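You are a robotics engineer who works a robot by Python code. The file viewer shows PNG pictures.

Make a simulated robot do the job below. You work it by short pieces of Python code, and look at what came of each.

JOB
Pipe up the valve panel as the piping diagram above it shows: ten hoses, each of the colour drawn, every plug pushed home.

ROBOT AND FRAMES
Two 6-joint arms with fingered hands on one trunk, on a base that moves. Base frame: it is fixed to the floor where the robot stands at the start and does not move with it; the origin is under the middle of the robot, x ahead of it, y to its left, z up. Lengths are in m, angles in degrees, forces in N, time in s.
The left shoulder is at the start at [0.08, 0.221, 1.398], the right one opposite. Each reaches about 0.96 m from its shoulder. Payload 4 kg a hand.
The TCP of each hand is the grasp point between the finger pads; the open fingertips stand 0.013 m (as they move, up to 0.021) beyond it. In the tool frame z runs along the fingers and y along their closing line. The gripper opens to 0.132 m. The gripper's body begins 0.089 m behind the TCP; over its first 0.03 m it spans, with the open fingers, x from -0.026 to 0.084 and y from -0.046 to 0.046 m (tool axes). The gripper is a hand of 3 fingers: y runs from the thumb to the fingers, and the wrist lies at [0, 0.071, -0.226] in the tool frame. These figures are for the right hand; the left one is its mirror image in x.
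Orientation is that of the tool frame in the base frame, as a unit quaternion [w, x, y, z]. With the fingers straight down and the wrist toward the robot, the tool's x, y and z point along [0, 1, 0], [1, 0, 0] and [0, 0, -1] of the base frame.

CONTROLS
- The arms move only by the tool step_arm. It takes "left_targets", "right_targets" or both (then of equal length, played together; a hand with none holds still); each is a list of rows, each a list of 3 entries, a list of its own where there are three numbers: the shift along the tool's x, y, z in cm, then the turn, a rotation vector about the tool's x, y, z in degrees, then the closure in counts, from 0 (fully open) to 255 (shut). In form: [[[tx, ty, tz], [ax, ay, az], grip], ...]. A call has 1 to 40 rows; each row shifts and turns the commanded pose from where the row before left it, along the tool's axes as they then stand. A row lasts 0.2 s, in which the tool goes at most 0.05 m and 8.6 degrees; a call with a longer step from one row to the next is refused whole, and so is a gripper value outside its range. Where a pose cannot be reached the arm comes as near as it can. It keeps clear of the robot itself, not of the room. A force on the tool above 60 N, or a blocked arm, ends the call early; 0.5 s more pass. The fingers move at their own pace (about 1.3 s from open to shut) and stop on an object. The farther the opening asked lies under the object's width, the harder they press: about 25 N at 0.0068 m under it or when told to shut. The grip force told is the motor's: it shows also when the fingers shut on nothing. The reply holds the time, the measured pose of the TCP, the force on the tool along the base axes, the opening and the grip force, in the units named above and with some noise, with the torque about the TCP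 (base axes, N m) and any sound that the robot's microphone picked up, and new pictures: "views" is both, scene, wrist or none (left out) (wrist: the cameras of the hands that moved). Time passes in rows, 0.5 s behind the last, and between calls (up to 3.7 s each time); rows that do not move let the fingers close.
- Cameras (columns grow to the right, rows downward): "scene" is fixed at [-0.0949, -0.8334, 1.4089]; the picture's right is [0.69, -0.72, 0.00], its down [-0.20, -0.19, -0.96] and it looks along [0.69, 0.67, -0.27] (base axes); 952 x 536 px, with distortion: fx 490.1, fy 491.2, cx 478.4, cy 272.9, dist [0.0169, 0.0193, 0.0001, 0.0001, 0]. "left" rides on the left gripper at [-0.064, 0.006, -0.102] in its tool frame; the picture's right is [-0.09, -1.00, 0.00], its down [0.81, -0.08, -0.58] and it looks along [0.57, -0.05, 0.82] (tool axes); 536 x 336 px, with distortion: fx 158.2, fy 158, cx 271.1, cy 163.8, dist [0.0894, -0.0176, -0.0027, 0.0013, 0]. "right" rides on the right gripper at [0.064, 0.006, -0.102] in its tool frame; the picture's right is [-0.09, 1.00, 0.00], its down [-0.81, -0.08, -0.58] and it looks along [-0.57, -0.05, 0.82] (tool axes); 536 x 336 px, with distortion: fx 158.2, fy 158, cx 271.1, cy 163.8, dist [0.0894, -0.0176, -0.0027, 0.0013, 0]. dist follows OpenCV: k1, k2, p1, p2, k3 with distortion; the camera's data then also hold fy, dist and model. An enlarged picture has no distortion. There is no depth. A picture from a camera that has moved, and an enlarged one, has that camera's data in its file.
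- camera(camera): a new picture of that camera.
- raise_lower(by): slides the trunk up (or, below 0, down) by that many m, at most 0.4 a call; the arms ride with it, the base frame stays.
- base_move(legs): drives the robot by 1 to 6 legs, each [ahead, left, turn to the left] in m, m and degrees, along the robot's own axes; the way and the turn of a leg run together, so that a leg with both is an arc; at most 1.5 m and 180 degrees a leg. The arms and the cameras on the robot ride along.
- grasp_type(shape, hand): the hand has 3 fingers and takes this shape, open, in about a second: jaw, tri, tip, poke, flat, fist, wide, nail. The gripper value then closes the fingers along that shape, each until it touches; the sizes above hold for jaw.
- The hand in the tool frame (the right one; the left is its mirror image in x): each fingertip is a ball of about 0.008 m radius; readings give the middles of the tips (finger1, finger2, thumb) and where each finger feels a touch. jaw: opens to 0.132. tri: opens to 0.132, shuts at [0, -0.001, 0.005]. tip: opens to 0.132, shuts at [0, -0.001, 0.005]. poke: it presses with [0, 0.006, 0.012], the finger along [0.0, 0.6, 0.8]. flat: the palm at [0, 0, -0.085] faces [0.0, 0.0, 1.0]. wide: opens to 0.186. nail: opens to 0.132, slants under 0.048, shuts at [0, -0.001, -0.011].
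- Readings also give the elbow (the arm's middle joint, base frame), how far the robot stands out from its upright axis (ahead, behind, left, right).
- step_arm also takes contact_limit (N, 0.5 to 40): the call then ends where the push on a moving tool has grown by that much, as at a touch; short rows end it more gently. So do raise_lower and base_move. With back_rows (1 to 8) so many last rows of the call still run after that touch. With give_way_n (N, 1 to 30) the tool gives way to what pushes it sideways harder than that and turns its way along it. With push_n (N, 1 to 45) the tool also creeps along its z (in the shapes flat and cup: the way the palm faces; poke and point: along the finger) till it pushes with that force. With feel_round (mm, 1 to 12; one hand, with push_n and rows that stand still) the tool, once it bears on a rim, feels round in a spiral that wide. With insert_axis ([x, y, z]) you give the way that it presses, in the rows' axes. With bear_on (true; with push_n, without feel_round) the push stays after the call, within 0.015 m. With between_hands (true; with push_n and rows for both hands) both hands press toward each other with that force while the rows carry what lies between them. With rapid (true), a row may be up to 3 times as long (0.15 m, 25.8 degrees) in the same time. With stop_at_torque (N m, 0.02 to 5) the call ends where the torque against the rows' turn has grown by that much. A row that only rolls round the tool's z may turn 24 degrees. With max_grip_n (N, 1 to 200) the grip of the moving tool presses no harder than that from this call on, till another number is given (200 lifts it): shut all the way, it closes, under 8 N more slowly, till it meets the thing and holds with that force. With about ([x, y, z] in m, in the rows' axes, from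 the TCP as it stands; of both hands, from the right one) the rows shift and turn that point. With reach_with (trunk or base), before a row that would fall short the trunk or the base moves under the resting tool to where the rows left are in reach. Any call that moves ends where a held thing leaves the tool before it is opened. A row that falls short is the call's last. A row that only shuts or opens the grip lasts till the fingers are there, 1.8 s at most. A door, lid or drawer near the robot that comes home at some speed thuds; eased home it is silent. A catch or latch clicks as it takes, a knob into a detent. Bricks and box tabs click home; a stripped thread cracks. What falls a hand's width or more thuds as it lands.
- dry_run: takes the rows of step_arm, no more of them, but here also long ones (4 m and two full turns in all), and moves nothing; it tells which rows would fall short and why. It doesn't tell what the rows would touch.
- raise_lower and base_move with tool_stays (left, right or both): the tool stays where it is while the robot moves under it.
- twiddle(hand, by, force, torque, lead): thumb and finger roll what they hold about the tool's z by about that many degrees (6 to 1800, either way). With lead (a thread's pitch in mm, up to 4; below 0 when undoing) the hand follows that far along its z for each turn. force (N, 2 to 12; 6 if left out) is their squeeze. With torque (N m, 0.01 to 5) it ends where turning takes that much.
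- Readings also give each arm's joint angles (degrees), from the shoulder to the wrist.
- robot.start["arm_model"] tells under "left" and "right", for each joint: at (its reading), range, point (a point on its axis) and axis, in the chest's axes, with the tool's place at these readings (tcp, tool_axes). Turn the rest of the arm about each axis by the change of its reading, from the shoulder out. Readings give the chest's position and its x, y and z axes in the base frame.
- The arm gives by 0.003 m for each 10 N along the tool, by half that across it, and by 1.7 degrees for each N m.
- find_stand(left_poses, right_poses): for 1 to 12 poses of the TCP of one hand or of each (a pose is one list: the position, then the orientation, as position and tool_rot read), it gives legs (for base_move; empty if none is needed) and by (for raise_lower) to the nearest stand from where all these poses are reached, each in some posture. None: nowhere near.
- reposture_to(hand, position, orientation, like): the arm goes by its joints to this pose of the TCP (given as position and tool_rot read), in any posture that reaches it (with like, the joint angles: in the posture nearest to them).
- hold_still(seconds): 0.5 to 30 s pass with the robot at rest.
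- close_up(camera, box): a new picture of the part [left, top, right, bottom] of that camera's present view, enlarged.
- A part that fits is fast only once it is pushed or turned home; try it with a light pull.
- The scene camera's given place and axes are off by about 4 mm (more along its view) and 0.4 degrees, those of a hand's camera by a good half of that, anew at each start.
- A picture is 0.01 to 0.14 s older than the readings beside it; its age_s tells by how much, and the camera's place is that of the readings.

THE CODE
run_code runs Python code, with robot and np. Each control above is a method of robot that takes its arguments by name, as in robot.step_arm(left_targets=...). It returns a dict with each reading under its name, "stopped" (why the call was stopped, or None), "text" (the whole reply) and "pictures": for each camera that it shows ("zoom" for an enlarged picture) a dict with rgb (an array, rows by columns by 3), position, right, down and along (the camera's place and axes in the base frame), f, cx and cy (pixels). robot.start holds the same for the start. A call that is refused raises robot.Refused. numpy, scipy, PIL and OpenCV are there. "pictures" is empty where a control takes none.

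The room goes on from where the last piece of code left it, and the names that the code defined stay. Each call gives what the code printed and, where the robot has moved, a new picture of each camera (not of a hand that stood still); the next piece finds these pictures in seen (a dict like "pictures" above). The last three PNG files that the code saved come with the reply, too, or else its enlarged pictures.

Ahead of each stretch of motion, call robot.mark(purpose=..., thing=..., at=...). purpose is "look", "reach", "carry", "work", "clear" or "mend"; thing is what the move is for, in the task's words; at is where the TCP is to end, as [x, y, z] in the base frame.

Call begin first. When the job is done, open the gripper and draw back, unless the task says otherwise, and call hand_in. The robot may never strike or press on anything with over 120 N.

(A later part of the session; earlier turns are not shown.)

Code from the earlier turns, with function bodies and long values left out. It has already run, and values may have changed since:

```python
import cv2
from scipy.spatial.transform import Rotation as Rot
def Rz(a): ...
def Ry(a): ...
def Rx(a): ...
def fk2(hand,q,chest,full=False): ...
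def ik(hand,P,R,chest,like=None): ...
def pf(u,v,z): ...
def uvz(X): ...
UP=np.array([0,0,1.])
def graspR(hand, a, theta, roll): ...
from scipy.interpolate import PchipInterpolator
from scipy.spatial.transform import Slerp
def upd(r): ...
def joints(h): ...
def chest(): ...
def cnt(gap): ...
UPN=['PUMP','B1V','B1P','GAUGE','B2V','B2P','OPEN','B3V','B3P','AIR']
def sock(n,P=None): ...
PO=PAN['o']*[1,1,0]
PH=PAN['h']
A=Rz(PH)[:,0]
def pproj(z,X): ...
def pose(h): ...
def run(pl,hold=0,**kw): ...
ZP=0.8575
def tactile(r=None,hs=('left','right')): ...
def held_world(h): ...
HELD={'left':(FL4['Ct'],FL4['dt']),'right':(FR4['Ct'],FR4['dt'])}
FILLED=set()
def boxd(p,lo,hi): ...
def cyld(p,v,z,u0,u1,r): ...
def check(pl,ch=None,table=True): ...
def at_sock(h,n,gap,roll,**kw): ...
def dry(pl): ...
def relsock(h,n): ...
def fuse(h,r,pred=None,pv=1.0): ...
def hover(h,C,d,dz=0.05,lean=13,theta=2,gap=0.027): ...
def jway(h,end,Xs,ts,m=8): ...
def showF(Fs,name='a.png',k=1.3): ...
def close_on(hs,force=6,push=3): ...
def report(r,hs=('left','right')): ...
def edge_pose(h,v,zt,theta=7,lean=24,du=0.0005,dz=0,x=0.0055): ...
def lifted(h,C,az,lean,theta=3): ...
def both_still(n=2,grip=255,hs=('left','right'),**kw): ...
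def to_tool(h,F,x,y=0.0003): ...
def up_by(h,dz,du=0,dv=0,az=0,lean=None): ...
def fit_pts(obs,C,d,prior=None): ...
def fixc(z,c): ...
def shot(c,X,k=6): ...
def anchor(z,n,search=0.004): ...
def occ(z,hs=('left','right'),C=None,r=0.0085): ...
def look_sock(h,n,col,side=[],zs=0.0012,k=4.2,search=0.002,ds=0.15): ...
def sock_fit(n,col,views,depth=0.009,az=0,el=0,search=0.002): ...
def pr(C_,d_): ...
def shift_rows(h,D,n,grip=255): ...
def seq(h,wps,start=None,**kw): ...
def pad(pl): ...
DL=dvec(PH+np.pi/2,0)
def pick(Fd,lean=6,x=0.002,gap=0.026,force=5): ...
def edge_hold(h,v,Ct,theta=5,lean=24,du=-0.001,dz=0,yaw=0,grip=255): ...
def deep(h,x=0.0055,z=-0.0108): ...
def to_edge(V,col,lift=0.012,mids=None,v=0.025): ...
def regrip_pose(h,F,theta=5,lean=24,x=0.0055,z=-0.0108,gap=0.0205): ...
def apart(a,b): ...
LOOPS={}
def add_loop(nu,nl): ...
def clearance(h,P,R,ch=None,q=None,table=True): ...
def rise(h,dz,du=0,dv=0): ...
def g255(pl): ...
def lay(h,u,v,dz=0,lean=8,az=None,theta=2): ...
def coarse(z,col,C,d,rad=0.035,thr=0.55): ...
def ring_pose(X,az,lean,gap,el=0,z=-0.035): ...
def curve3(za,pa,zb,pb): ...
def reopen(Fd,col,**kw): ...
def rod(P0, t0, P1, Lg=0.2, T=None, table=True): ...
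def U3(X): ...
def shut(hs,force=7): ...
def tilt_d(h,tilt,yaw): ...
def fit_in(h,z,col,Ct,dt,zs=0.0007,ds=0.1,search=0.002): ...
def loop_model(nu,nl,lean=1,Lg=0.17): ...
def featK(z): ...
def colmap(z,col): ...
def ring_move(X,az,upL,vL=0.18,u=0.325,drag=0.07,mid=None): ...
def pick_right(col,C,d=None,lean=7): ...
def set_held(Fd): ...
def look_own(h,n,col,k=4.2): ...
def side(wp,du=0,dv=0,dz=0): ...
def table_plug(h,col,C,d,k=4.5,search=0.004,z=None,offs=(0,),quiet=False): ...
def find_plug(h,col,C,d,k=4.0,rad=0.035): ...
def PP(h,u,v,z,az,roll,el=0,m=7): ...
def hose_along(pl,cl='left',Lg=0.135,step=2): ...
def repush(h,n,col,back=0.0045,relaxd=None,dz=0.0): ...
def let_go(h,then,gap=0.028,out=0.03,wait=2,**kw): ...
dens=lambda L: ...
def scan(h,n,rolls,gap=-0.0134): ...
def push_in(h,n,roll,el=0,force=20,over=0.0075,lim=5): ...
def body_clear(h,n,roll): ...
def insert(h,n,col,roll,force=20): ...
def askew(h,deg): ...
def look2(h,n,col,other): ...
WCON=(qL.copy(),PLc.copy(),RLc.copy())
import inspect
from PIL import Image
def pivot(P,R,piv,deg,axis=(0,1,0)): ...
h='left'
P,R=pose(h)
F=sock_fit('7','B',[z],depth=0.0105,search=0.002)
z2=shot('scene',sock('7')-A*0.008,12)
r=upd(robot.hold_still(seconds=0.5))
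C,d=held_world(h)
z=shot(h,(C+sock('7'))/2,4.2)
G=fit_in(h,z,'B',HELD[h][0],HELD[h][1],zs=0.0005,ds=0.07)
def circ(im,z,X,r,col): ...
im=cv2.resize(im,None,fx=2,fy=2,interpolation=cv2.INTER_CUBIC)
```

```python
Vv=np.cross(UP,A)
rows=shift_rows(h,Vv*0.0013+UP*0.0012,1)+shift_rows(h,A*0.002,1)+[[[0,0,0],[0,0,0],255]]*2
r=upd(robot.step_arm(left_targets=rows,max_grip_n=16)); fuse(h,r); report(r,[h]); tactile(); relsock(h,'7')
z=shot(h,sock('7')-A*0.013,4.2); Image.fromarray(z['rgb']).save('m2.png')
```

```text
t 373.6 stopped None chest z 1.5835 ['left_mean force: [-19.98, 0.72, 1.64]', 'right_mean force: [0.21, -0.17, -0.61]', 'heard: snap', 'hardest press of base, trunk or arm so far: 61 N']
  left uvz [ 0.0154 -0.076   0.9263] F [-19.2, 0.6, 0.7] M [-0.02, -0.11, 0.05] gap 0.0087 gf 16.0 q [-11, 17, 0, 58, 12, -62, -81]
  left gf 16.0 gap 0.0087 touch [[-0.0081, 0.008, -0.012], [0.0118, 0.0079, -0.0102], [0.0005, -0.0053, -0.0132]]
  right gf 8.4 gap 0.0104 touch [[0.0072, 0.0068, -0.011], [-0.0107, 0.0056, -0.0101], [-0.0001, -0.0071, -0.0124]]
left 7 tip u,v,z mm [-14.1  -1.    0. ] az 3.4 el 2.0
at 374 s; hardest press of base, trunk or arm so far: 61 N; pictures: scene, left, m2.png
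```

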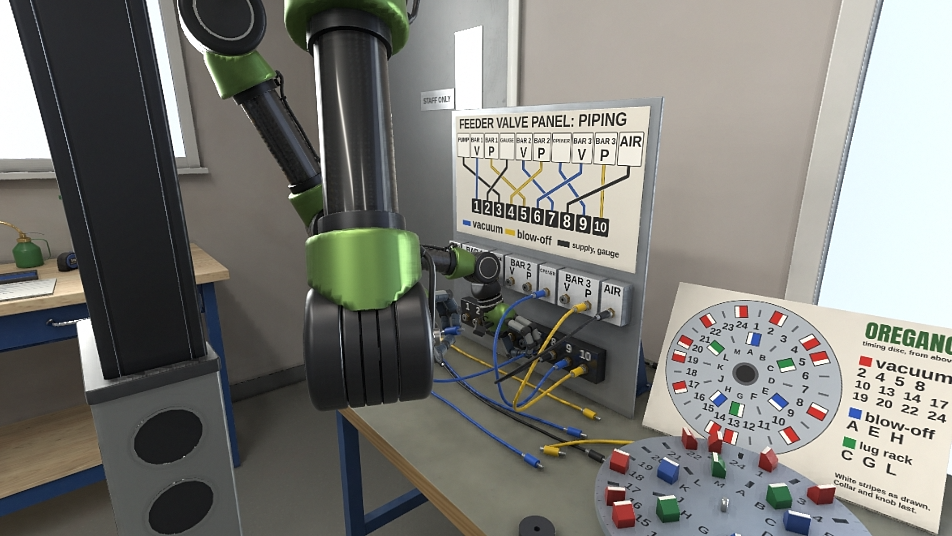

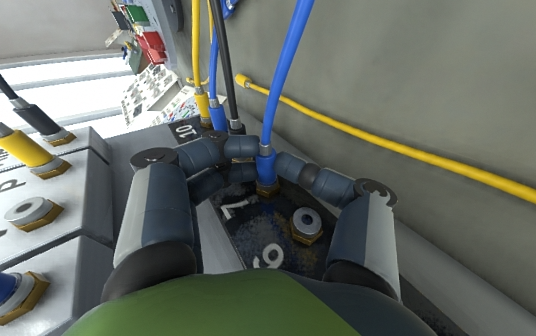

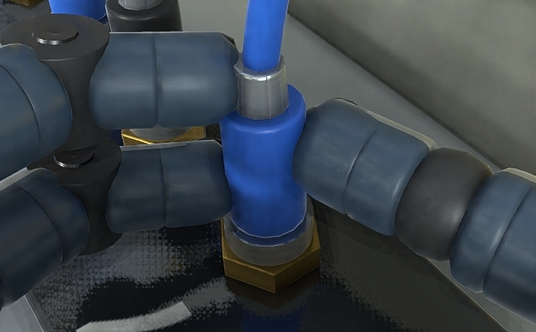

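```python
FILLED.add('7')
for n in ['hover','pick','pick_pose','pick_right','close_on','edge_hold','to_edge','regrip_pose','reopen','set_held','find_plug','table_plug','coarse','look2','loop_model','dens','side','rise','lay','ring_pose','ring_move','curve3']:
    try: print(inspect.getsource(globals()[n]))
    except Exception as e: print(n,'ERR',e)
C,d=held_world('right'); z=shot('right',C,4.2); G=fit_in('right',z,'B',HELD['right'][0],HELD['right'][1],zs=0.0005,ds=0.07); print(G['Ct']*1000,G['tilt'],G['yaw'],G['rms'],G['n']); showF([G],'m2.png')
```

```text
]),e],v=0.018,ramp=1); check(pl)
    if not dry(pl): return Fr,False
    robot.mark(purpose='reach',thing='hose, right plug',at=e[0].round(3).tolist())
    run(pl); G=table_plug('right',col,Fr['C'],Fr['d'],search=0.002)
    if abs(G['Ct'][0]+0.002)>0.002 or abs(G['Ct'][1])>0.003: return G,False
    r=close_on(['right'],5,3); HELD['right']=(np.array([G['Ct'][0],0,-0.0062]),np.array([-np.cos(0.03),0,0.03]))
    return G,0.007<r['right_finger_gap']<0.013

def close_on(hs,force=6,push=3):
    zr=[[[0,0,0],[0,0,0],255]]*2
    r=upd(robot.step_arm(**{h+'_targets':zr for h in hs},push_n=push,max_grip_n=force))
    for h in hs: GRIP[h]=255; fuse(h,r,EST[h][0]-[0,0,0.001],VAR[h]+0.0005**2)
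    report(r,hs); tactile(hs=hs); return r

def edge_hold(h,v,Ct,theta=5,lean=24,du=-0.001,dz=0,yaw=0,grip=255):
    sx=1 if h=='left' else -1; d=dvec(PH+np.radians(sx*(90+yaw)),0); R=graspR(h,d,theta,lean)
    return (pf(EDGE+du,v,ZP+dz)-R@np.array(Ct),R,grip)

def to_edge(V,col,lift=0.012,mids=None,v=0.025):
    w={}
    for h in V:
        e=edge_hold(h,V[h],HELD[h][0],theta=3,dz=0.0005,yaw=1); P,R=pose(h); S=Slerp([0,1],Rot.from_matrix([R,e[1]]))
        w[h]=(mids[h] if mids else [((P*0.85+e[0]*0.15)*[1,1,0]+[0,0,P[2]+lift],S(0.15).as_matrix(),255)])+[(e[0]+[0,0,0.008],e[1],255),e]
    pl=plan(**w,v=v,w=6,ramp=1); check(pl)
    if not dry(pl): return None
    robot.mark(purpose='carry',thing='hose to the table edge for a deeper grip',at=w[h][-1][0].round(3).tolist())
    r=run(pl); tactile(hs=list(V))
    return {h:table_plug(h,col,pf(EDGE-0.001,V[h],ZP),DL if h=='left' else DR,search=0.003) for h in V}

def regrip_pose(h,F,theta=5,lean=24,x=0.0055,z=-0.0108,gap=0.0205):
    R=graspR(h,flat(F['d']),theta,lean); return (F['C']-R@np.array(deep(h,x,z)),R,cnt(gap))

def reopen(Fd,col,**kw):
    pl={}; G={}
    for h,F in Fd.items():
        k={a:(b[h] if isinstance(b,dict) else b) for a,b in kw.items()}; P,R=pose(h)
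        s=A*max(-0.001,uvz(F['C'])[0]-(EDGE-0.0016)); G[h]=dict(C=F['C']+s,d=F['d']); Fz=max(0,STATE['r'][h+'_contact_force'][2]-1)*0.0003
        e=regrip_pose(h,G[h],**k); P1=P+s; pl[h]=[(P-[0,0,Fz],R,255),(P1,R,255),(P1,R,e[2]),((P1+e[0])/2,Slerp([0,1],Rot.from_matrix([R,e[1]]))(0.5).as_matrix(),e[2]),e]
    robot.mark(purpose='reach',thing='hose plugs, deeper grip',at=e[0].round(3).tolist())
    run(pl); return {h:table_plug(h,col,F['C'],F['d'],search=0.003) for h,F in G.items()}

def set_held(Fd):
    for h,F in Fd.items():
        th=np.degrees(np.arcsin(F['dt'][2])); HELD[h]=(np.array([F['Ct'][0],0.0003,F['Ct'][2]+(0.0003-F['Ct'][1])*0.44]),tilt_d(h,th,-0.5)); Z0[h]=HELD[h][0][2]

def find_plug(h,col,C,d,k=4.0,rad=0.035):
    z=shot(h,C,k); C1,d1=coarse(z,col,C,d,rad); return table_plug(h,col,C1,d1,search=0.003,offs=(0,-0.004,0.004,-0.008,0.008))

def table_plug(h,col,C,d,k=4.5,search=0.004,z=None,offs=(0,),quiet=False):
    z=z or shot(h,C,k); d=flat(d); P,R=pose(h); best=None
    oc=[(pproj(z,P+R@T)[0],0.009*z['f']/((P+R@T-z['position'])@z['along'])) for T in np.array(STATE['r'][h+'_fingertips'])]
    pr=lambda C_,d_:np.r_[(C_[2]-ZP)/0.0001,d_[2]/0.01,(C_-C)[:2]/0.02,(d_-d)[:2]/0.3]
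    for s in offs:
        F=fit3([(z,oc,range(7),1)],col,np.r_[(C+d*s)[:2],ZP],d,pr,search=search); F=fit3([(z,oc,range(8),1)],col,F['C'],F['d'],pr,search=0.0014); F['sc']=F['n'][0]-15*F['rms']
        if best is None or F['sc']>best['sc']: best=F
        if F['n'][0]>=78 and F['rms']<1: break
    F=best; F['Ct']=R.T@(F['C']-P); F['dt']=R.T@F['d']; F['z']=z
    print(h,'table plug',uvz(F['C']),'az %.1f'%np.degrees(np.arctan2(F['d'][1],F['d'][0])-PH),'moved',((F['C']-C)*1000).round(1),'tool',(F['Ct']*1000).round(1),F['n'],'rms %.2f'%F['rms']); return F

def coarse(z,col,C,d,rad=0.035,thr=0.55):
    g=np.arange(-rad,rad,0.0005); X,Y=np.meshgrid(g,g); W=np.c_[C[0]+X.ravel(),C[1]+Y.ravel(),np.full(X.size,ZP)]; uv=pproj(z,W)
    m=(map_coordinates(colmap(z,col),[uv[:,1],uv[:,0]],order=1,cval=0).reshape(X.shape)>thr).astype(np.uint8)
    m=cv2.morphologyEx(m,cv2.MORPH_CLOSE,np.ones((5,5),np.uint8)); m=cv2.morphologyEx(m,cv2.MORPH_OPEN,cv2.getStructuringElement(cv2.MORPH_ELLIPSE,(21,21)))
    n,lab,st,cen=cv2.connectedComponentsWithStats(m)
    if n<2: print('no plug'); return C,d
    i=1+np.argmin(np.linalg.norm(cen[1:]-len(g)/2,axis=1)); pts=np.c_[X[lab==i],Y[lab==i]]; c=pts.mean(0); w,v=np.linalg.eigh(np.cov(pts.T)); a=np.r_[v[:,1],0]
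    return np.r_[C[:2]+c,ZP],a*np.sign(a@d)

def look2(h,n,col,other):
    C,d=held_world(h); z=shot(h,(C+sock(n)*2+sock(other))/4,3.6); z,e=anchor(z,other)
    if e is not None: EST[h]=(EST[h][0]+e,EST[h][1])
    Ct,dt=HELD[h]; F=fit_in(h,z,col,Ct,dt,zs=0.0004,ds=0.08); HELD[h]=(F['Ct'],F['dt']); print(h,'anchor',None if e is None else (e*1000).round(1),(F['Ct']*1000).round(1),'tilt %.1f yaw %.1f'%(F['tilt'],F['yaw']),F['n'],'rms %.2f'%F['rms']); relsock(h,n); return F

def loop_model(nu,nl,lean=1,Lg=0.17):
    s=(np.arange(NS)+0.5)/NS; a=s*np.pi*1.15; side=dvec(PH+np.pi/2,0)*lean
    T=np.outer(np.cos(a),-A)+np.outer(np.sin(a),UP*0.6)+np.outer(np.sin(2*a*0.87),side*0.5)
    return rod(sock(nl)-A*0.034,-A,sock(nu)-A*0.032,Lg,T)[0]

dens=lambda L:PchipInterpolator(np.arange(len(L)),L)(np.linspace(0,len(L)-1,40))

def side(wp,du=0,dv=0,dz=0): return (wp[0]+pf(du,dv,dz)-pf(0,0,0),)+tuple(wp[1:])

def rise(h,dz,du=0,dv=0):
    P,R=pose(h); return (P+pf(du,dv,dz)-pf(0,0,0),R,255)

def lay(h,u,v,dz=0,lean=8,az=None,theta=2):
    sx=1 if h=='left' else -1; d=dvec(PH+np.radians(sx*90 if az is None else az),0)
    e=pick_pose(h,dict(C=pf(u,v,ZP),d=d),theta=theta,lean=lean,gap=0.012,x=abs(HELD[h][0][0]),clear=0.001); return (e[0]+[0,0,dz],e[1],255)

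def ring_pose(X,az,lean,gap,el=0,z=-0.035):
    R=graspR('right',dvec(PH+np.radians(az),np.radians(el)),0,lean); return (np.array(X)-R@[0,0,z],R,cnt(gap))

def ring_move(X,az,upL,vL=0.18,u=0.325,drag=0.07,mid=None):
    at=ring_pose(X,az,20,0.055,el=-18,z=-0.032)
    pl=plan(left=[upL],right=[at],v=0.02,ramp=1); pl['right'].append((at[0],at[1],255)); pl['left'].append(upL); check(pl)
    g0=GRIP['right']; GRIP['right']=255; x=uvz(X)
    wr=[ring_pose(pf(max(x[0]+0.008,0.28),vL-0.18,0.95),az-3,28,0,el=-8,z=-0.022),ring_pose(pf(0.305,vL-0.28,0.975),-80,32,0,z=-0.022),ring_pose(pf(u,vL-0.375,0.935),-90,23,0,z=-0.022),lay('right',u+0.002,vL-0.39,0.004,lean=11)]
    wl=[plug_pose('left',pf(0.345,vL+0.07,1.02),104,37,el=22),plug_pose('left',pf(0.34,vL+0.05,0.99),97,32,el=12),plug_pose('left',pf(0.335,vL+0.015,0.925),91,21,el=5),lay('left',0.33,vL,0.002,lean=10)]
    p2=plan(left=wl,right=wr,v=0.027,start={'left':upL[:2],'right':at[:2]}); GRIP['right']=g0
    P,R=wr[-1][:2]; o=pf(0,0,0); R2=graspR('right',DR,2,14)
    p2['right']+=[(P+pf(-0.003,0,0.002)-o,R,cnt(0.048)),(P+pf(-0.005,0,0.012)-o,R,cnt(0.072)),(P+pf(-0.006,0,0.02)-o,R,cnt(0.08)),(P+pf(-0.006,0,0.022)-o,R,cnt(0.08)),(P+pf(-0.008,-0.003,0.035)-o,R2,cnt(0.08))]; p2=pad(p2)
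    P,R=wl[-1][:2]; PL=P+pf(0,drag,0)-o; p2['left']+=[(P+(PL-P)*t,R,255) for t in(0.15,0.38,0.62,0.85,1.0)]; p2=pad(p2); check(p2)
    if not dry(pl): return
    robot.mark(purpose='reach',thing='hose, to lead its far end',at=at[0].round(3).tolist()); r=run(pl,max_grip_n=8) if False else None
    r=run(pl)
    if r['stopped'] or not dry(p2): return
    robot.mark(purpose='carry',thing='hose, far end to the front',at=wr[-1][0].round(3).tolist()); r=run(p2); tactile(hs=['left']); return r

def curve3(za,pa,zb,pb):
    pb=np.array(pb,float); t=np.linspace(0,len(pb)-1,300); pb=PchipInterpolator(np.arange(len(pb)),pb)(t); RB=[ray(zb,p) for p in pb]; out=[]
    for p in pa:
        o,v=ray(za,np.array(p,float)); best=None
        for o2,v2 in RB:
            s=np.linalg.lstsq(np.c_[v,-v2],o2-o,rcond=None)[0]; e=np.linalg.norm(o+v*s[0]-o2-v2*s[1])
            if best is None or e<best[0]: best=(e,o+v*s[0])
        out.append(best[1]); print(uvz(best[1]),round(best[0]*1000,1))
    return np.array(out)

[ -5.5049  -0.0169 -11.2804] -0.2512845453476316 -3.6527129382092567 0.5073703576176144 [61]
at 374 s; hardest press of base, trunk or arm so far: 61 N; pictures: m2.png
```

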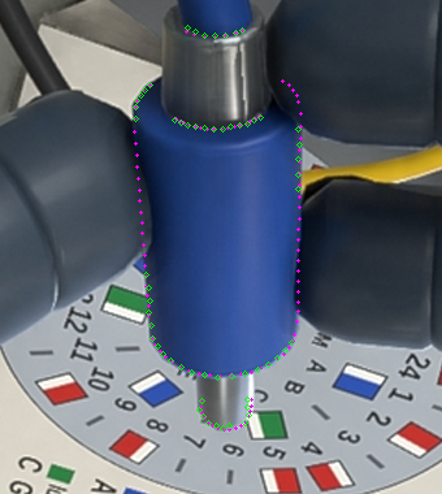

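```python
HELD['right']=(G['Ct'],G['dt'])
hv=hover.__code__.co_varnames; print(hv)
for roll in (20,28,35,42):
    e=at_sock('right','B2V',-0.0134,roll); q=ik('right',e[0],e[1],chest(),joints('right')); print(roll,q.round(0),clearance('right',e[0],e[1],q=q)[:7])
```

```text
('h', 'C', 'd', 'dz', 'lean', 'theta', 'gap', 'R')
20 [ -32.   35.    0.   61.  -19. -105.  -65.] [(0.9, 'sB2V', 'ftip'), (1.8, 'sB2P', 'tk'), (6.1, 'plate', 'wrist'), (7.2, 'sGAUGE', 'fdj'), (10.9, 'upblock', 'fk'), (30.9, 'pOPEN', 'tk'), (32.0, 'sOPEN', 'tk')]
28 [ -29.   32.    0.   66.  -12. -102.  -66.] [(0.9, 'sB2V', 'ftip'), (1.8, 'sB2P', 'tk'), (6.1, 'plate', 'wrist'), (10.9, 'upblock', 'fk'), (11.8, 'sGAUGE', 'fdj'), (31.6, 'pOPEN', 'tk'), (32.6, 'sOPEN', 'tk')]
35 [-27.  30.   0.  69.  -5. -99. -67.] [(0.9, 'sB2V', 'ftip'), (2.6, 'sB2P', 'tk'), (6.1, 'plate', 'wrist'), (8.1, 'upblock', 'body1'), (16.3, 'sGAUGE', 'fdj'), (31.4, 'pOPEN', 'tp'), (32.7, 'sOPEN', 'tp')]
42 [-24.  28.   0.  70.   1. -95. -68.] [(0.9, 'sB2V', 'ftip'), (3.7, 'sB2P', 'tp'), (5.1, 'upblock', 'body1'), (6.1, 'plate', 'wrist'), (21.0, 'sGAUGE', 'fdj'), (28.3, 'pOPEN', 'tp'), (29.8, 'sOPEN', 'tp')]
at 374 s; hardest press of base, trunk or arm so far: 61 N; pictures: none, as the robot has not moved
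```

```python
def wrist_geo(h,q,ch=None):
    cp,cR=ch or chest(); s=1 if h=='left' else -1; qq=np.radians(q)
    R=cR@Rz(s*qq[0])@Ry(-(qq[1]-np.pi/2))@Ry(-qq[3])@Rx(-s*qq[4]); wr=fk2(h,q,(cp,cR),True)[2][2]
    return wr,R[:,1],R[:,0],(R@Ry(-qq[5]))[:,0]
def panel_d(X):
    p=(X-PO)@Rz(PH)*[-1,1,1]; D={'plate':boxd(p,[-0.05,-0.3,0.85],[-0.042,0.3,1.45]),'upblock':boxd(p,[-0.05,-0.278,1.053],[-0.0135,0.278,1.133])}
    for n in UPN:
        s_=uvz(sock(n)); D['s'+n]=np.minimum(cyld(p,s_[1],s_[2],-0.014,0,0.009),cyld(p,s_[1],s_[2],-0.014,-0.007,0.0115))
        if n in FILLED: D['p'+n]=np.minimum(cyld(p,s_[1],s_[2],0,0.026,0.0075),cyld(p,s_[1],s_[2],0,0.036,0.005))
    return D
def wrist_clear(h,q,ch=None,r=0.036,hl=0.04,rb=0.038):
    wr,a,f,g=wrist_geo(h,q,ch); b=np.cross(a,f); t=np.linspace(0,2*np.pi,36,endpoint=False)
    X=np.vstack([wr+a*s+r*(np.outer(np.cos(t),f)+np.outer(np.sin(t),b)) for s in np.linspace(-hl,hl,9)]); out=[(round(d.min()*1000,1),k,'wcyl') for k,d in panel_d(X).items()]
    X=np.array([wr+g*s for s in(0.035,0.05)]); out+=[(round((d.min()-rb)*1000,1),k,'wball') for k,d in panel_d(X).items()]
    return sorted(out)[:4]
print(wrist_clear('left',WCON[0])); wr,a,f,g=wrist_geo('left',WCON[0]); print(uvz(wr),a,f,g)
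q=ik('left',WCON[1],WCON[2],chest(),WCON[0]); print(q,wrist_clear('left',q),uvz(wrist_geo('left',q)[0]))
# overlay on scene
z=shot('scene',wrist_geo('left',joints('left'))[0],7); im=z['rgb'].copy(); wr,a,f,g=wrist_geo('left',joints('left')); b=np.cross(a,f); t=np.linspace(0,2*np.pi,60)
for s in(-0.04,0.04):
    for p in pproj(z,wr+a*s+0.036*(np.outer(np.cos(t),f)+np.outer(np.sin(t),b))): cv2.circle(im,(int(p[0]),int(p[1])),1,(255,0,0),-1)
c=wr+g*0.045; p=pproj(z,c)[0]; cv2.circle(im,(int(p[0]),int(p[1])),int(0.038*z['f']/((c-z['position'])@z['along'])),(255,255,0),1)
Image.fromarray(im).save('m3.png')
```

```text
[(np.float64(-2.4), 'sB2V', 'wball'), (np.float64(1.9), 'sGAUGE', 'wball'), (np.float64(4.6), 'sGAUGE', 'wcyl'), (np.float64(7.5), 'upblock', 'wball')]
[0.0361 0.0608 1.1121] [ 0.2091  0.9544 -0.2129] [ 0.911  -0.2693 -0.3125] [ 0.0577 -0.2294 -0.9716]
[-10.4866  21.7958   0.      51.8831  12.6759 -66.7795 -86.8809] [(np.float64(0.5), 'sB2V', 'wball'), (np.float64(6.7), 'sGAUGE', 'wball'), (np.float64(10.2), 'sGAUGE', 'wcyl'), (np.float64(11.9), 'upblock', 'wball')] [0.0408 0.0601 1.118 ]
at 374 s; hardest press of base, trunk or arm so far: 61 N; pictures: m3.png
```

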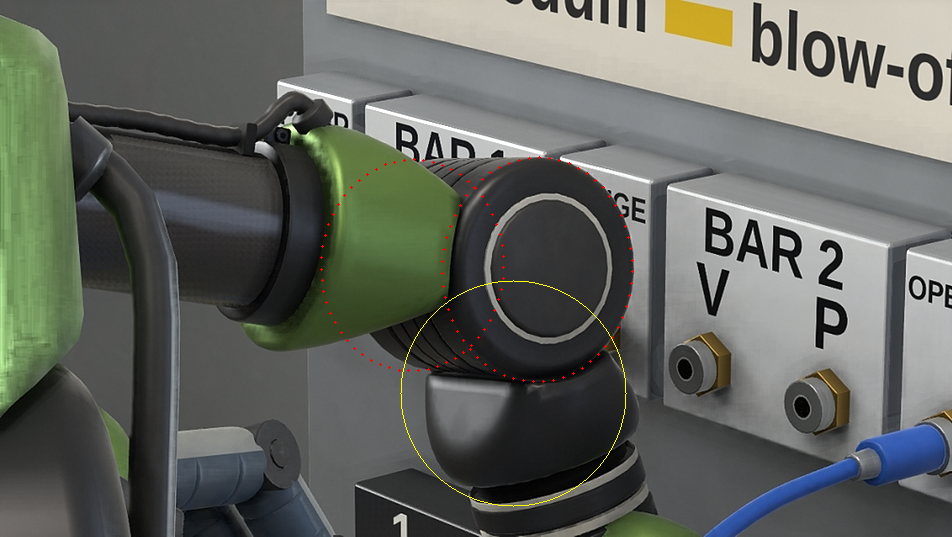

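```python
CB1=pf(0.084,0.218,ZP); g=cnt(0.028)
hvL=hover('left',CB1,DL,dz=0.05,lean=15,gap=0.024)
mid=(pf(0.125,0.13,0.945),Slerp([0,1],Rot.from_matrix([graspR('left',A,12,70),hvL[1]]))(0.5).as_matrix(),g)
pL=let_go('left',[(pf(0.052,0.025,0.94),graspR('left',A,14,68),g),mid,hvL],v=0.03)
roll=30
wR=[PP('right',0.20,-0.06,1.10,-38,44,13),at_sock('right','B2V',0.04,roll),at_sock('right','B2V',0.007,roll)]
pR=seq('right',wR,v=0.025); print(len(pL),len(pR))
dl=max(8,len(pL)-len(pR)); pl=pad({'left':pL,'right':[pR[0]]*dl+pR}); check(pl); print(dry(pl))
for i in range(0,len(pl['left']),2):
    P,R,_=pl['left'][i]; q=ik('left',P,R,chest(),joints('left') if i==0 else q); print(i,uvz(P),wrist_clear('left',q)[0],clearance('left',P,R,q=q)[:2],uvz(pl['right'][i][0]))
```

```text
23 16
left rows 23 min margin 8 at 21 jump 8 end q [   7.   13.    0.   69.   -5. -107.   -7.] clear [(-4.0, 's7', 'ftip', 0), (-3.6, 'p7', 'rtip', 0), (-1.8, 'sB2V', 'flange2', 0), (1.3, 'sGAUGE', 'flange2', 0)]
right rows 23 min margin 7 at 17 jump 10 end q [ -30.   28.    0.   72.  -10. -103.  -66.] clear [(20.2, 'sB2V', 'ftip', 23), (22.2, 'sB2P', 'tk', 23), (25.6, 'loopOPEN', 'tk', 21), (26.1, 'sGAUGE', 'fdj', 23)]
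hands apart 0.067
True
0 [ 0.0049 -0.076   0.9263] (np.float64(3.2), 'sB2V', 'wball') [(-4.0, 's7', 'ftip'), (-3.6, 'p7', 'rtip')] [ 0.2866 -0.1461  1.0755]
2 [ 0.0174 -0.0752  0.9269] (np.float64(15.3), 'sB2V', 'wball') [(-1.8, 'p7', 'ftip'), (2.0, 's7', 'ftip')] [ 0.2866 -0.1461  1.0755]
4 [ 0.019  -0.0678  0.9343] (np.float64(17.2), 'sGAUGE', 'wball') [(1.4, 'p7', 'rtip'), (6.2, 's7', 'ftip')] [ 0.2866 -0.1461  1.0755]
6 [ 0.0321 -0.0249  0.9429] (np.float64(33.7), 'sB1P', 'wball') [(21.3, 's6', 'ftip'), (25.0, 's5', 'tk')] [ 0.2866 -0.1461  1.0755]
8 [0.0534 0.0278 0.94  ] (np.float64(64.8), 'sB1V', 'wball') [(37.8, 'table', 'tk'), (39.6, 's5', 'ftip')] [ 0.2866 -0.1461  1.0755]
10 [0.0799 0.0655 0.9413] (np.float64(101.5), 'sB1V', 'wball') [(45.7, 'table', 'tk'), (63.8, 's4', 'ftip')] [ 0.2716 -0.1272  1.0808]
12 [0.1076 0.0971 0.9435] (np.float64(135.7), 'sB1V', 'wball') [(56.2, 'table', 'tk'), (85.8, 's3', 'fdj')] [ 0.2392 -0.0906  1.0879]
14 [0.1242 0.1257 0.945 ] (np.float64(152.7), 'sB1V', 'wball') [(67.1, 'table', 'tk'), (95.7, 's3', 'fdj')] [ 0.2036 -0.0566  1.0906]
16 [0.1247 0.1533 0.9418] (np.float64(147.4), 'sB1V', 'wball') [(74.1, 'table', 'tk'), (89.2, 's2', 'fdj')] [ 0.167  -0.0239  1.0861]
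18 [0.1162 0.1792 0.9314] (np.float64(122.2), 'upblock', 'wcyl') [(73.6, 'table', 'tk'), (74.4, 's1', 'fk')] [0.1304 0.0073 1.0753]
20 [0.0975 0.203  0.9162] (np.float64(76.6), 'upblock', 'wcyl') [(43.3, 's1', 'fk'), (49.6, 'lowblock', 'fk')] [0.0879 0.0301 1.0659]
22 [0.084  0.214  0.9075] (np.float64(47.5), 'upblock', 'wcyl') [(22.6, 's1', 'rk'), (30.1, 'upblock', 'wrist')] [0.0472 0.0339 1.065 ]
at 374 s; hardest press of base, trunk or arm so far: 61 N; pictures: scene
```

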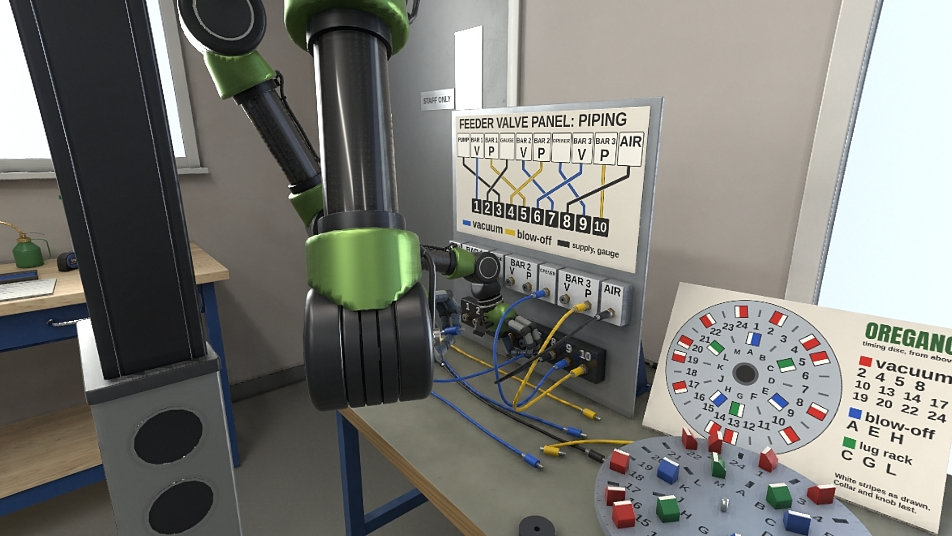

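```python
robot.mark(purpose='carry',thing='blue hose, second plug to BAR 2 V',at=wR[-1][0].round(3).tolist())
r=run(pl,max_grip_n=8); tactile(hs=['right'])
F=look_own('right','B2V','B'); showF([F],'m2.png'); print(body_clear('right','B2V',roll))
e=at_sock('right','B2V',-0.0134,roll); q=ik('right',e[0],e[1],chest(),joints('right')); print(q.round(0),clearance('right',e[0],e[1],q=q)[:6],wrist_clear('right',q))
```

```text
t 379.8 stopped None chest z 1.5855 ['hardest press of base, trunk or arm so far: 61 N']
  left uvz [0.0862 0.215  0.9062] F [0.3, -0.4, 0.0] M [0.01, 0.0, -0.03] gap 0.0242 gf 0.1 q [7, 11, 0, 73, -5, -108, -7]
  right uvz [0.0388 0.0347 1.0659] F [0.7, 1.2, 0.4] M [-0.02, -0.01, 0.03] gap 0.0104 gf 8.2 q [-30, 27, 0, 75, -10, -104, -65]
  err left [-2.1  1.2 -1.3] mm 0.36 deg
  err right [0.3 1.4 0.8] mm 0.07 deg
  right gf 8.2 gap 0.0104 touch [[0.0078, 0.0068, -0.0105], [-0.0109, 0.0059, -0.0107], [-0.0003, -0.0073, -0.0133]]
right anchor [ 0.2 -0.3  0.1] in hand [ -5.5  -0.  -11.2] tilt -0.1 yaw -3.8 rms 0.46 [52] True
right B2V tip u,v,z mm [6.6 1.1 0.8] az -0.1 el -0.3
(6.9, 'plate', 'wrist')
[ -29.   30.    0.   69.  -10. -101.  -66.] [(0.9, 'sB2V', 'ftip'), (1.8, 'sB2P', 'tk'), (6.9, 'plate', 'wrist'), (11.1, 'upblock', 'fk'), (13.2, 'sGAUGE', 'fdj'), (32.1, 'pOPEN', 'tk')] [(np.float64(14.8), 'plate', 'wcyl'), (np.float64(24.8), 'plate', 'wball'), (np.float64(81.1), 'upblock', 'wball'), (np.float64(125.0), 'sB2P', 'wball')]
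at 380 s; hardest press of base, trunk or arm so far: 61 N; pictures: scene, right, left, m2.png
```

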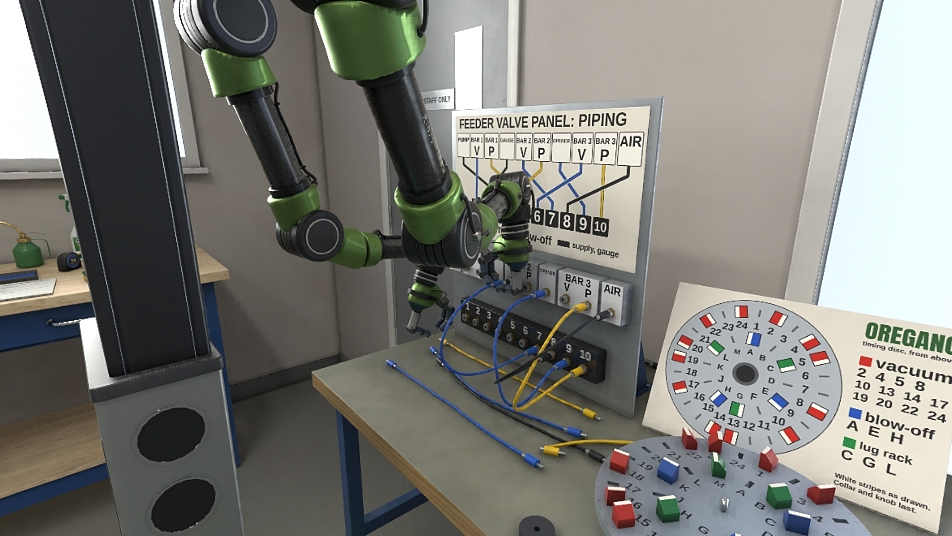

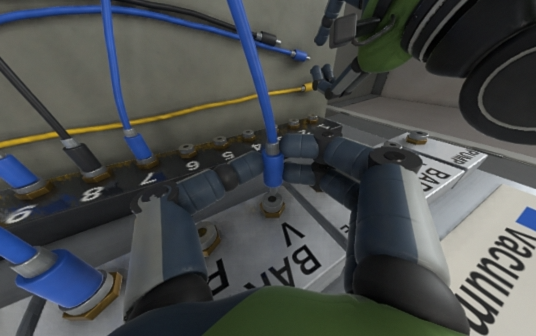

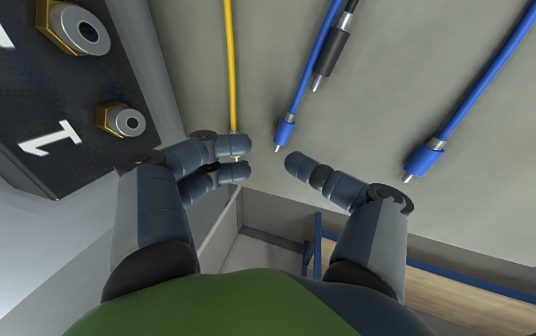

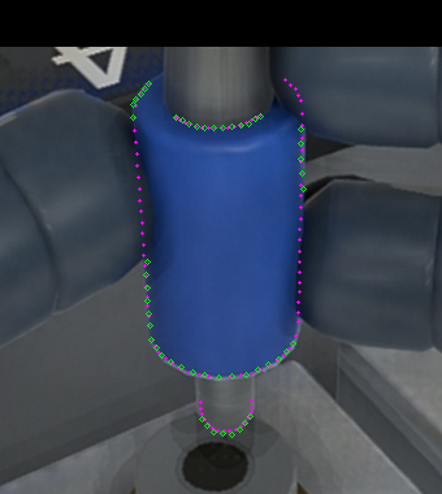

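```python
ok=push_in('right','B2V',roll,force=16); print(ok)
z=shot('right',sock('B2V')-A*0.013,4.2); Image.fromarray(z['rgb']).save('m2.png')
```

```text
380.7 None [-0.5, -0.5, 0.5] 0.0104
t 382.3 stopped None chest z 1.5834 ['heard: snap', 'hardest press of base, trunk or arm so far: 61 N']
  right uvz [0.0178 0.0335 1.0621] F [-15.8, 1.0, -0.3] M [0.01, -0.18, -0.06] gap 0.0099 gf 15.9 q [-29, 30, 0, 68, -10, -101, -66]
  right gf 15.9 gap 0.0099 touch [[0.0096, 0.0086, -0.0108], [-0.011, 0.0064, -0.0109], [-0.0014, -0.0061, -0.013]]
right B2V tip u,v,z mm [-14.1   0.3  -3. ] az 0.1 el 0.0
True
at 383 s; hardest press of base, trunk or arm so far: 61 N; pictures: scene, right, m2.png
```

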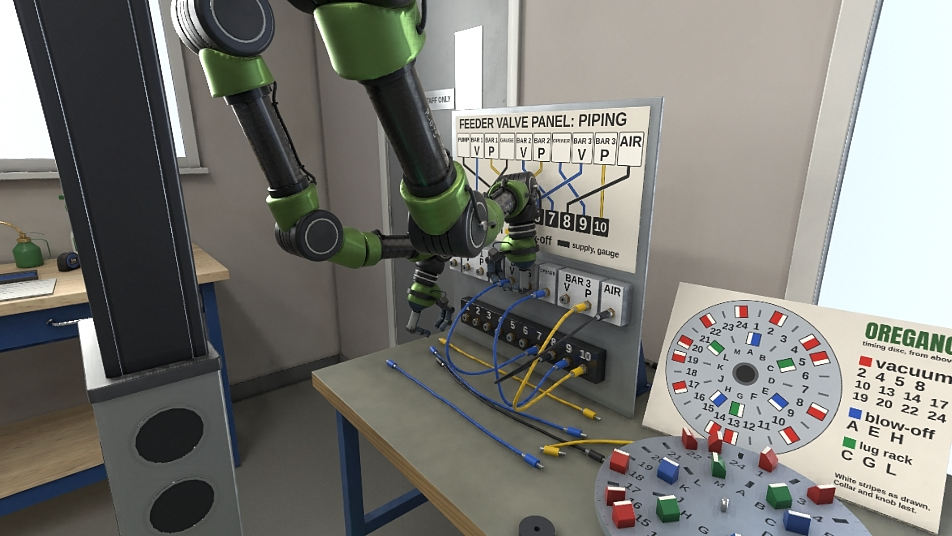

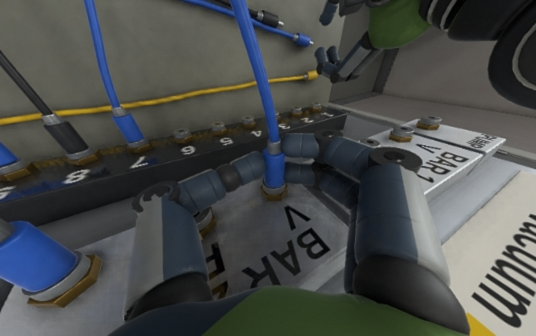

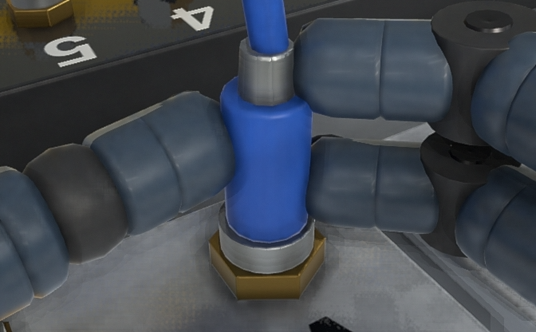

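```python
Fl=find_plug('left','B',CB1,DL); Fk=find_plug('left','K',pf(0.115,0.151,ZP),DL); F3=find_plug('left','B',pf(0.215,0.223,ZP),DL)
showF([Fl,Fk,F3],'m2.png')
z=shot('scene',pf(0.13,-0.06,0.96),3.2); im=z['rgb'].copy()
L=loop_model('B2V','7',1); print(L.shape,L[[0,len(L)//2,-1]], LOOPS['AIR'][[0,20,-1]])
for p in pproj(z,L): cv2.circle(im,(int(p[0]),int(p[1])),2,(255,0,0),-1)
for k,LL in LOOPS.items():
    for p in pproj(z,np.array([pf(*x) for x in LL])): cv2.circle(im,(int(p[0]),int(p[1])),1,(0,255,0),-1)
Image.fromarray(im).save('m3.png')
```

```text
left table plug [0.0873 0.2171 0.8574] az 76.5 moved [-0.8 -2.5 -0.1] tool [  0.7 -13.8  46.8] [88] rms 0.53
left table plug [0.1114 0.1509 0.8574] az 77.6 moved [ 1.1 -0.6 -0.1] tool [-65.1 -37.4  38.4] [80] rms 1.56
left table plug [0.21   0.219  0.8574] az 91.6 moved [-0.2 -2.  -0.1] tool [   4.2 -132.2   14.8] [77] rms 0.84
(23, 3) [[ 0.6974 -0.2037  0.9349]
 [ 0.5535 -0.0806  0.9511]
 [ 0.7094 -0.1104  1.0749]] [[ 0.034  -0.11    0.935 ]
 [ 0.1996 -0.1537  0.9937]
 [ 0.034  -0.252   1.075 ]]
at 383 s; hardest press of base, trunk or arm so far: 61 N; pictures: m2.png, m3.png
```

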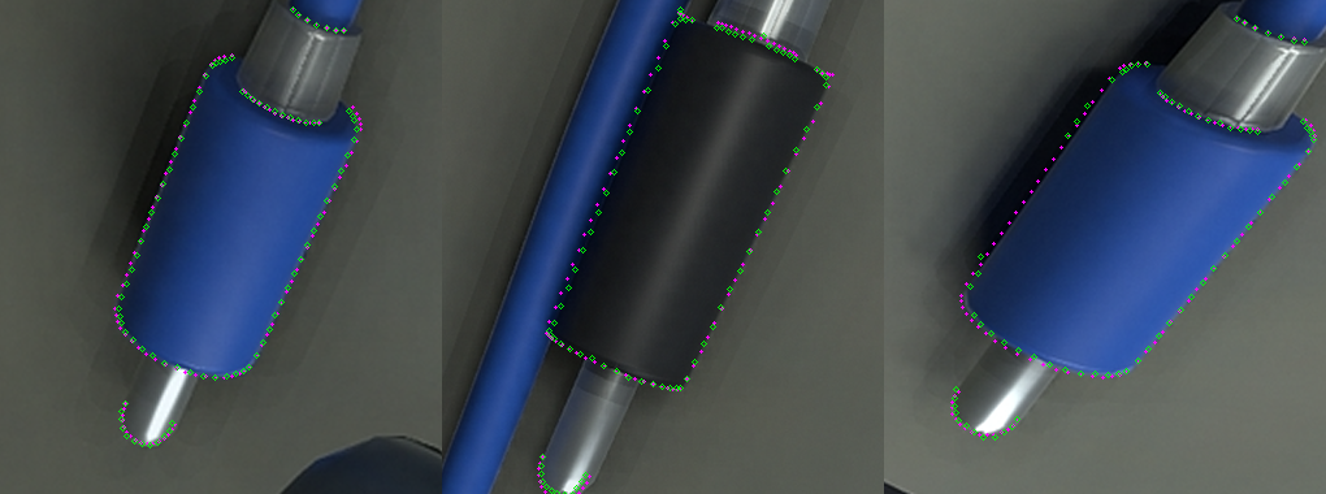

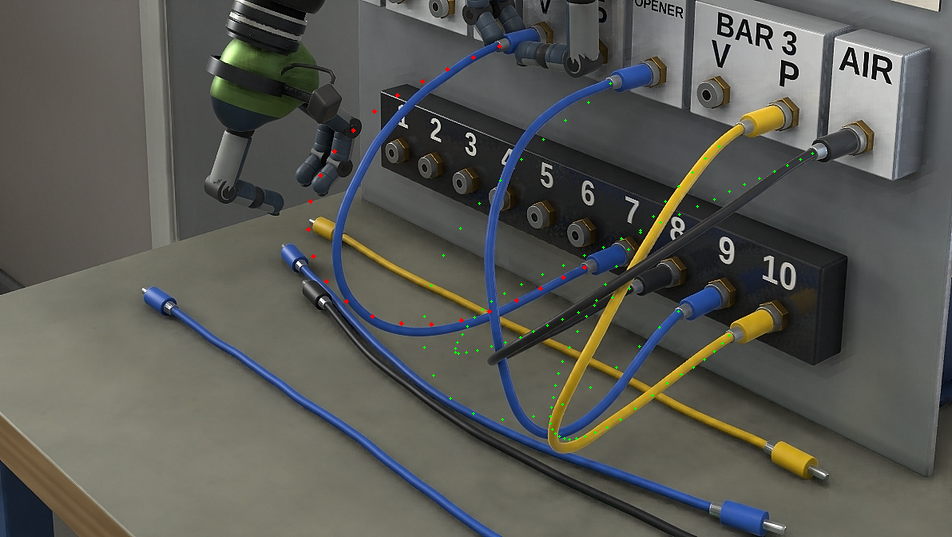

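```python
from scipy.interpolate import BSpline
from scipy.optimize import least_squares
from scipy.ndimage import distance_transform_edt
zs=shot('scene',pf(0.12,-0.08,0.98),3.0); zr=shot('right',pf(0.17,-0.08,0.95),1.15); zl=shot('left',pf(0.17,0.0,0.95),1.6)
Image.fromarray(cv2.resize(zr['rgb'],None,fx=2,fy=2)).save('m1.png'); Image.fromarray(cv2.resize(zl['rgb'],None,fx=2,fy=2)).save('m2.png')
```

```text
at 383 s; hardest press of base, trunk or arm so far: 61 N; pictures: m1.png, m2.png
```

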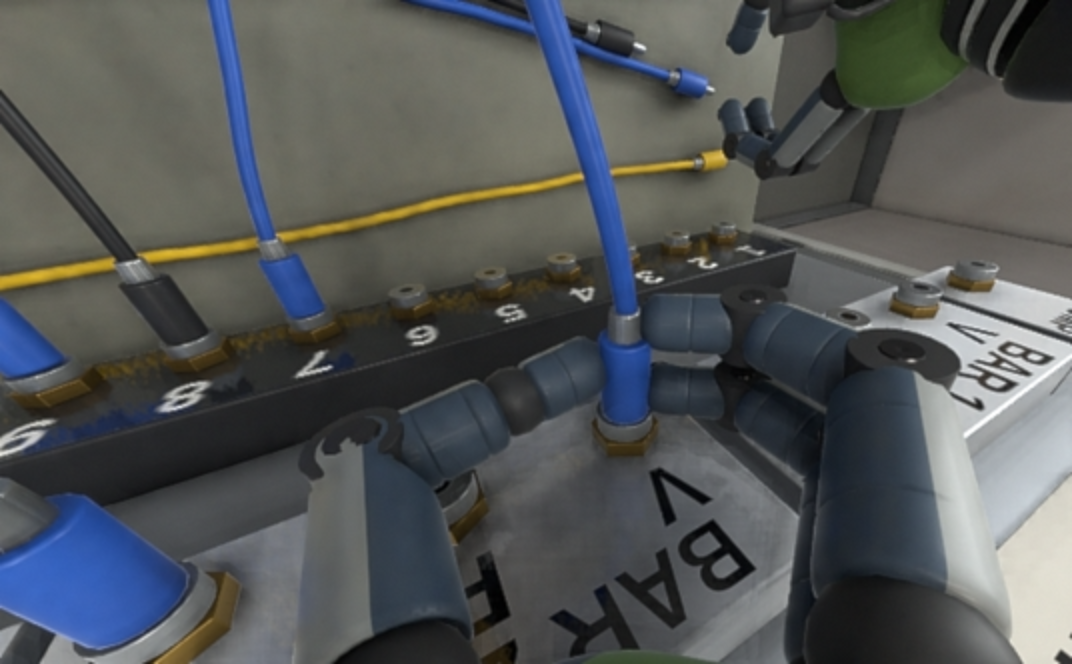

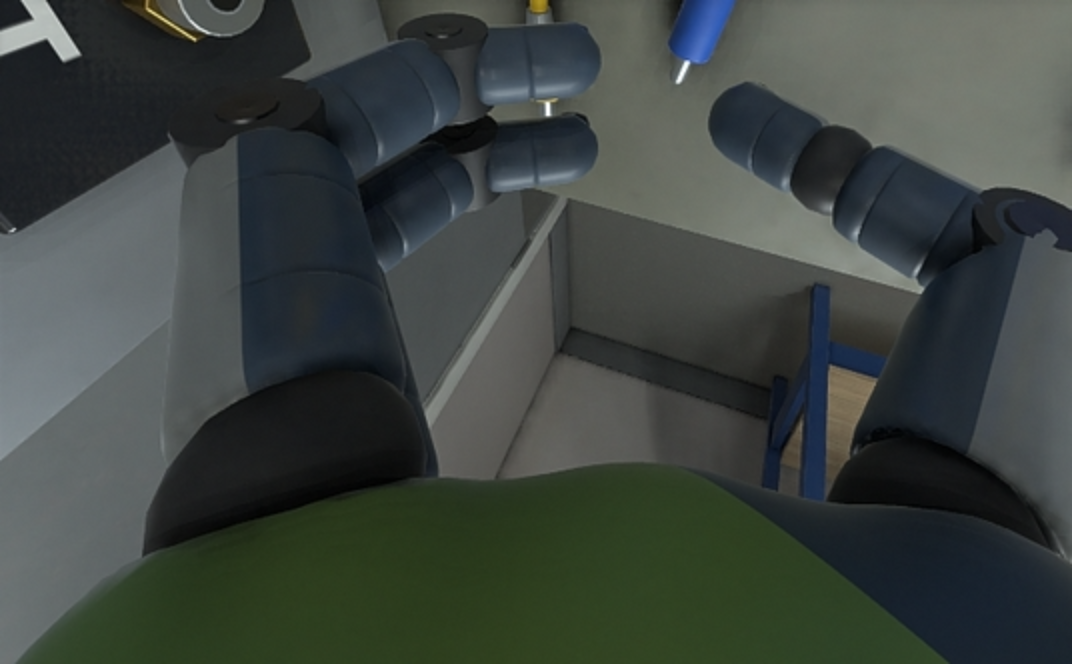

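```python
def fit_loop(nu,nl,views,init=None,wb=1.0):
    a=uvz(sock(nl))+[0.034,0,0]; b=uvz(sock(nu))+[0.034,0,0]; N=22; ds=0.445/N
    L0=init if init is not None else np.array([uvz(x) for x in loop_model(nu,nl,1)])
    L0=PchipInterpolator(np.linspace(0,1,len(L0)),L0)(np.linspace(0,1,N+1))
    def full(x): return np.vstack([a,x.reshape(-1,3),b])
    def res(x):
        L=full(x); T=np.diff(L,axis=0); r=[(np.linalg.norm(T,axis=1)-ds)/0.0002]
        T=np.vstack([[ds,0,0],T,[-ds,0,0]]); K=np.diff(T,axis=0)/ds; w=np.ones(N+1); w[[0,-1]]=0.6
        r.append((K*w[:,None]).ravel()*wb*8); r.append(np.diff(K[1:-1],axis=0).ravel()*wb*20)
        W=PO+(L*[-1,1,1])@Rz(PH).T
        for z,pts in views:
            uv=pproj(z,W); p=np.array(pts,float); s=np.diff(uv,axis=0); t=np.clip(((p[:,None]-uv[None,:-1])*s).sum(2)/(s*s).sum(1),0,1)
            D=np.linalg.norm(uv[None,:-1]+t[...,None]*s-p[:,None],axis=2); r.append(D.min(1)/1.5)
            s=np.diff(p,axis=0); t=np.clip(((uv[:,None]-p[None,:-1])*s).sum(2)/(s*s).sum(1),0,1)
            if z.get('whole',True): r.append(np.linalg.norm(p[None,:-1]+t[...,None]*s-uv[:,None],axis=2).min(1)/4)
        return np.concatenate(r)
    o_=least_squares(res,L0[1:-1].ravel(),max_nfev=60); L=full(o_.x); print(nu,'cost %.1f'%o_.cost,'apex',L[L[:,0].argmax()].round(3),'lowest',L[L[:,2].argmin()].round(3),'v range',L[:,1].min().round(3),L[:,1].max().round(3)); return L
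zsc=z
PT={('B2V','7'):[(587,270),(540,292),(490,312),(450,327),(410,332),(375,323),(348,300),(336,260),(343,210),(368,158),(410,106),(455,70),(497,48)],
('OPEN','9'):[(680,315),(655,348),(630,385),(600,415),(565,435),(535,432),(512,405),(497,350),(491,290),(494,220),(508,165),(535,120),(570,96),(610,82)],
('B3P','10'):[(732,336),(690,365),(650,395),(610,428),(575,448),(558,445),(555,420),(575,375),(605,320),(640,260),(680,192),(710,152),(741,129)],
('AIR','8'):[(635,287),(590,308),(550,332),(515,353),(495,362),(510,347),(560,315),(640,272),(720,220),(770,182),(817,153)]}
print(uvz(PO+(np.array([[0.1,0.2,1.0]])*[-1,1,1])@Rz(PH).T)[0] if False else uvz((PO+(np.array([[0.1,0.2,1.0]])*[-1,1,1])@Rz(PH).T)[0]))
im=zsc['rgb'].copy(); NL={}
for (nu,nl),pts in PT.items():
    NL[nu]=fit_loop(nu,nl,[(zsc,pts)],init=LOOPS.get(nu))
    for p in pproj(zsc,np.array([pf(*x) for x in NL[nu]])): cv2.circle(im,(int(p[0]),int(p[1])),2,(255,0,0),-1)
Image.fromarray(im).save('m3.png')
```

```text
[0.1 0.2 1. ]
B2V cost 54.0 apex [0.164 0.023 0.905] lowest [0.161 0.003 0.903] v range -0.067 0.088
OPEN cost 88.7 apex [ 0.112 -0.104  0.852] lowest [ 0.112 -0.104  0.852] v range -0.158 -0.024
B3P cost 51.4 apex [ 0.201 -0.218  0.961] lowest [ 0.145 -0.186  0.897] v range -0.229 -0.183
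AIR cost 38.8 apex [ 0.2   -0.182  0.982] lowest [ 0.114 -0.108  0.925] v range -0.253 -0.105
at 383 s; hardest press of base, trunk or arm so far: 61 N; pictures: m3.png
```

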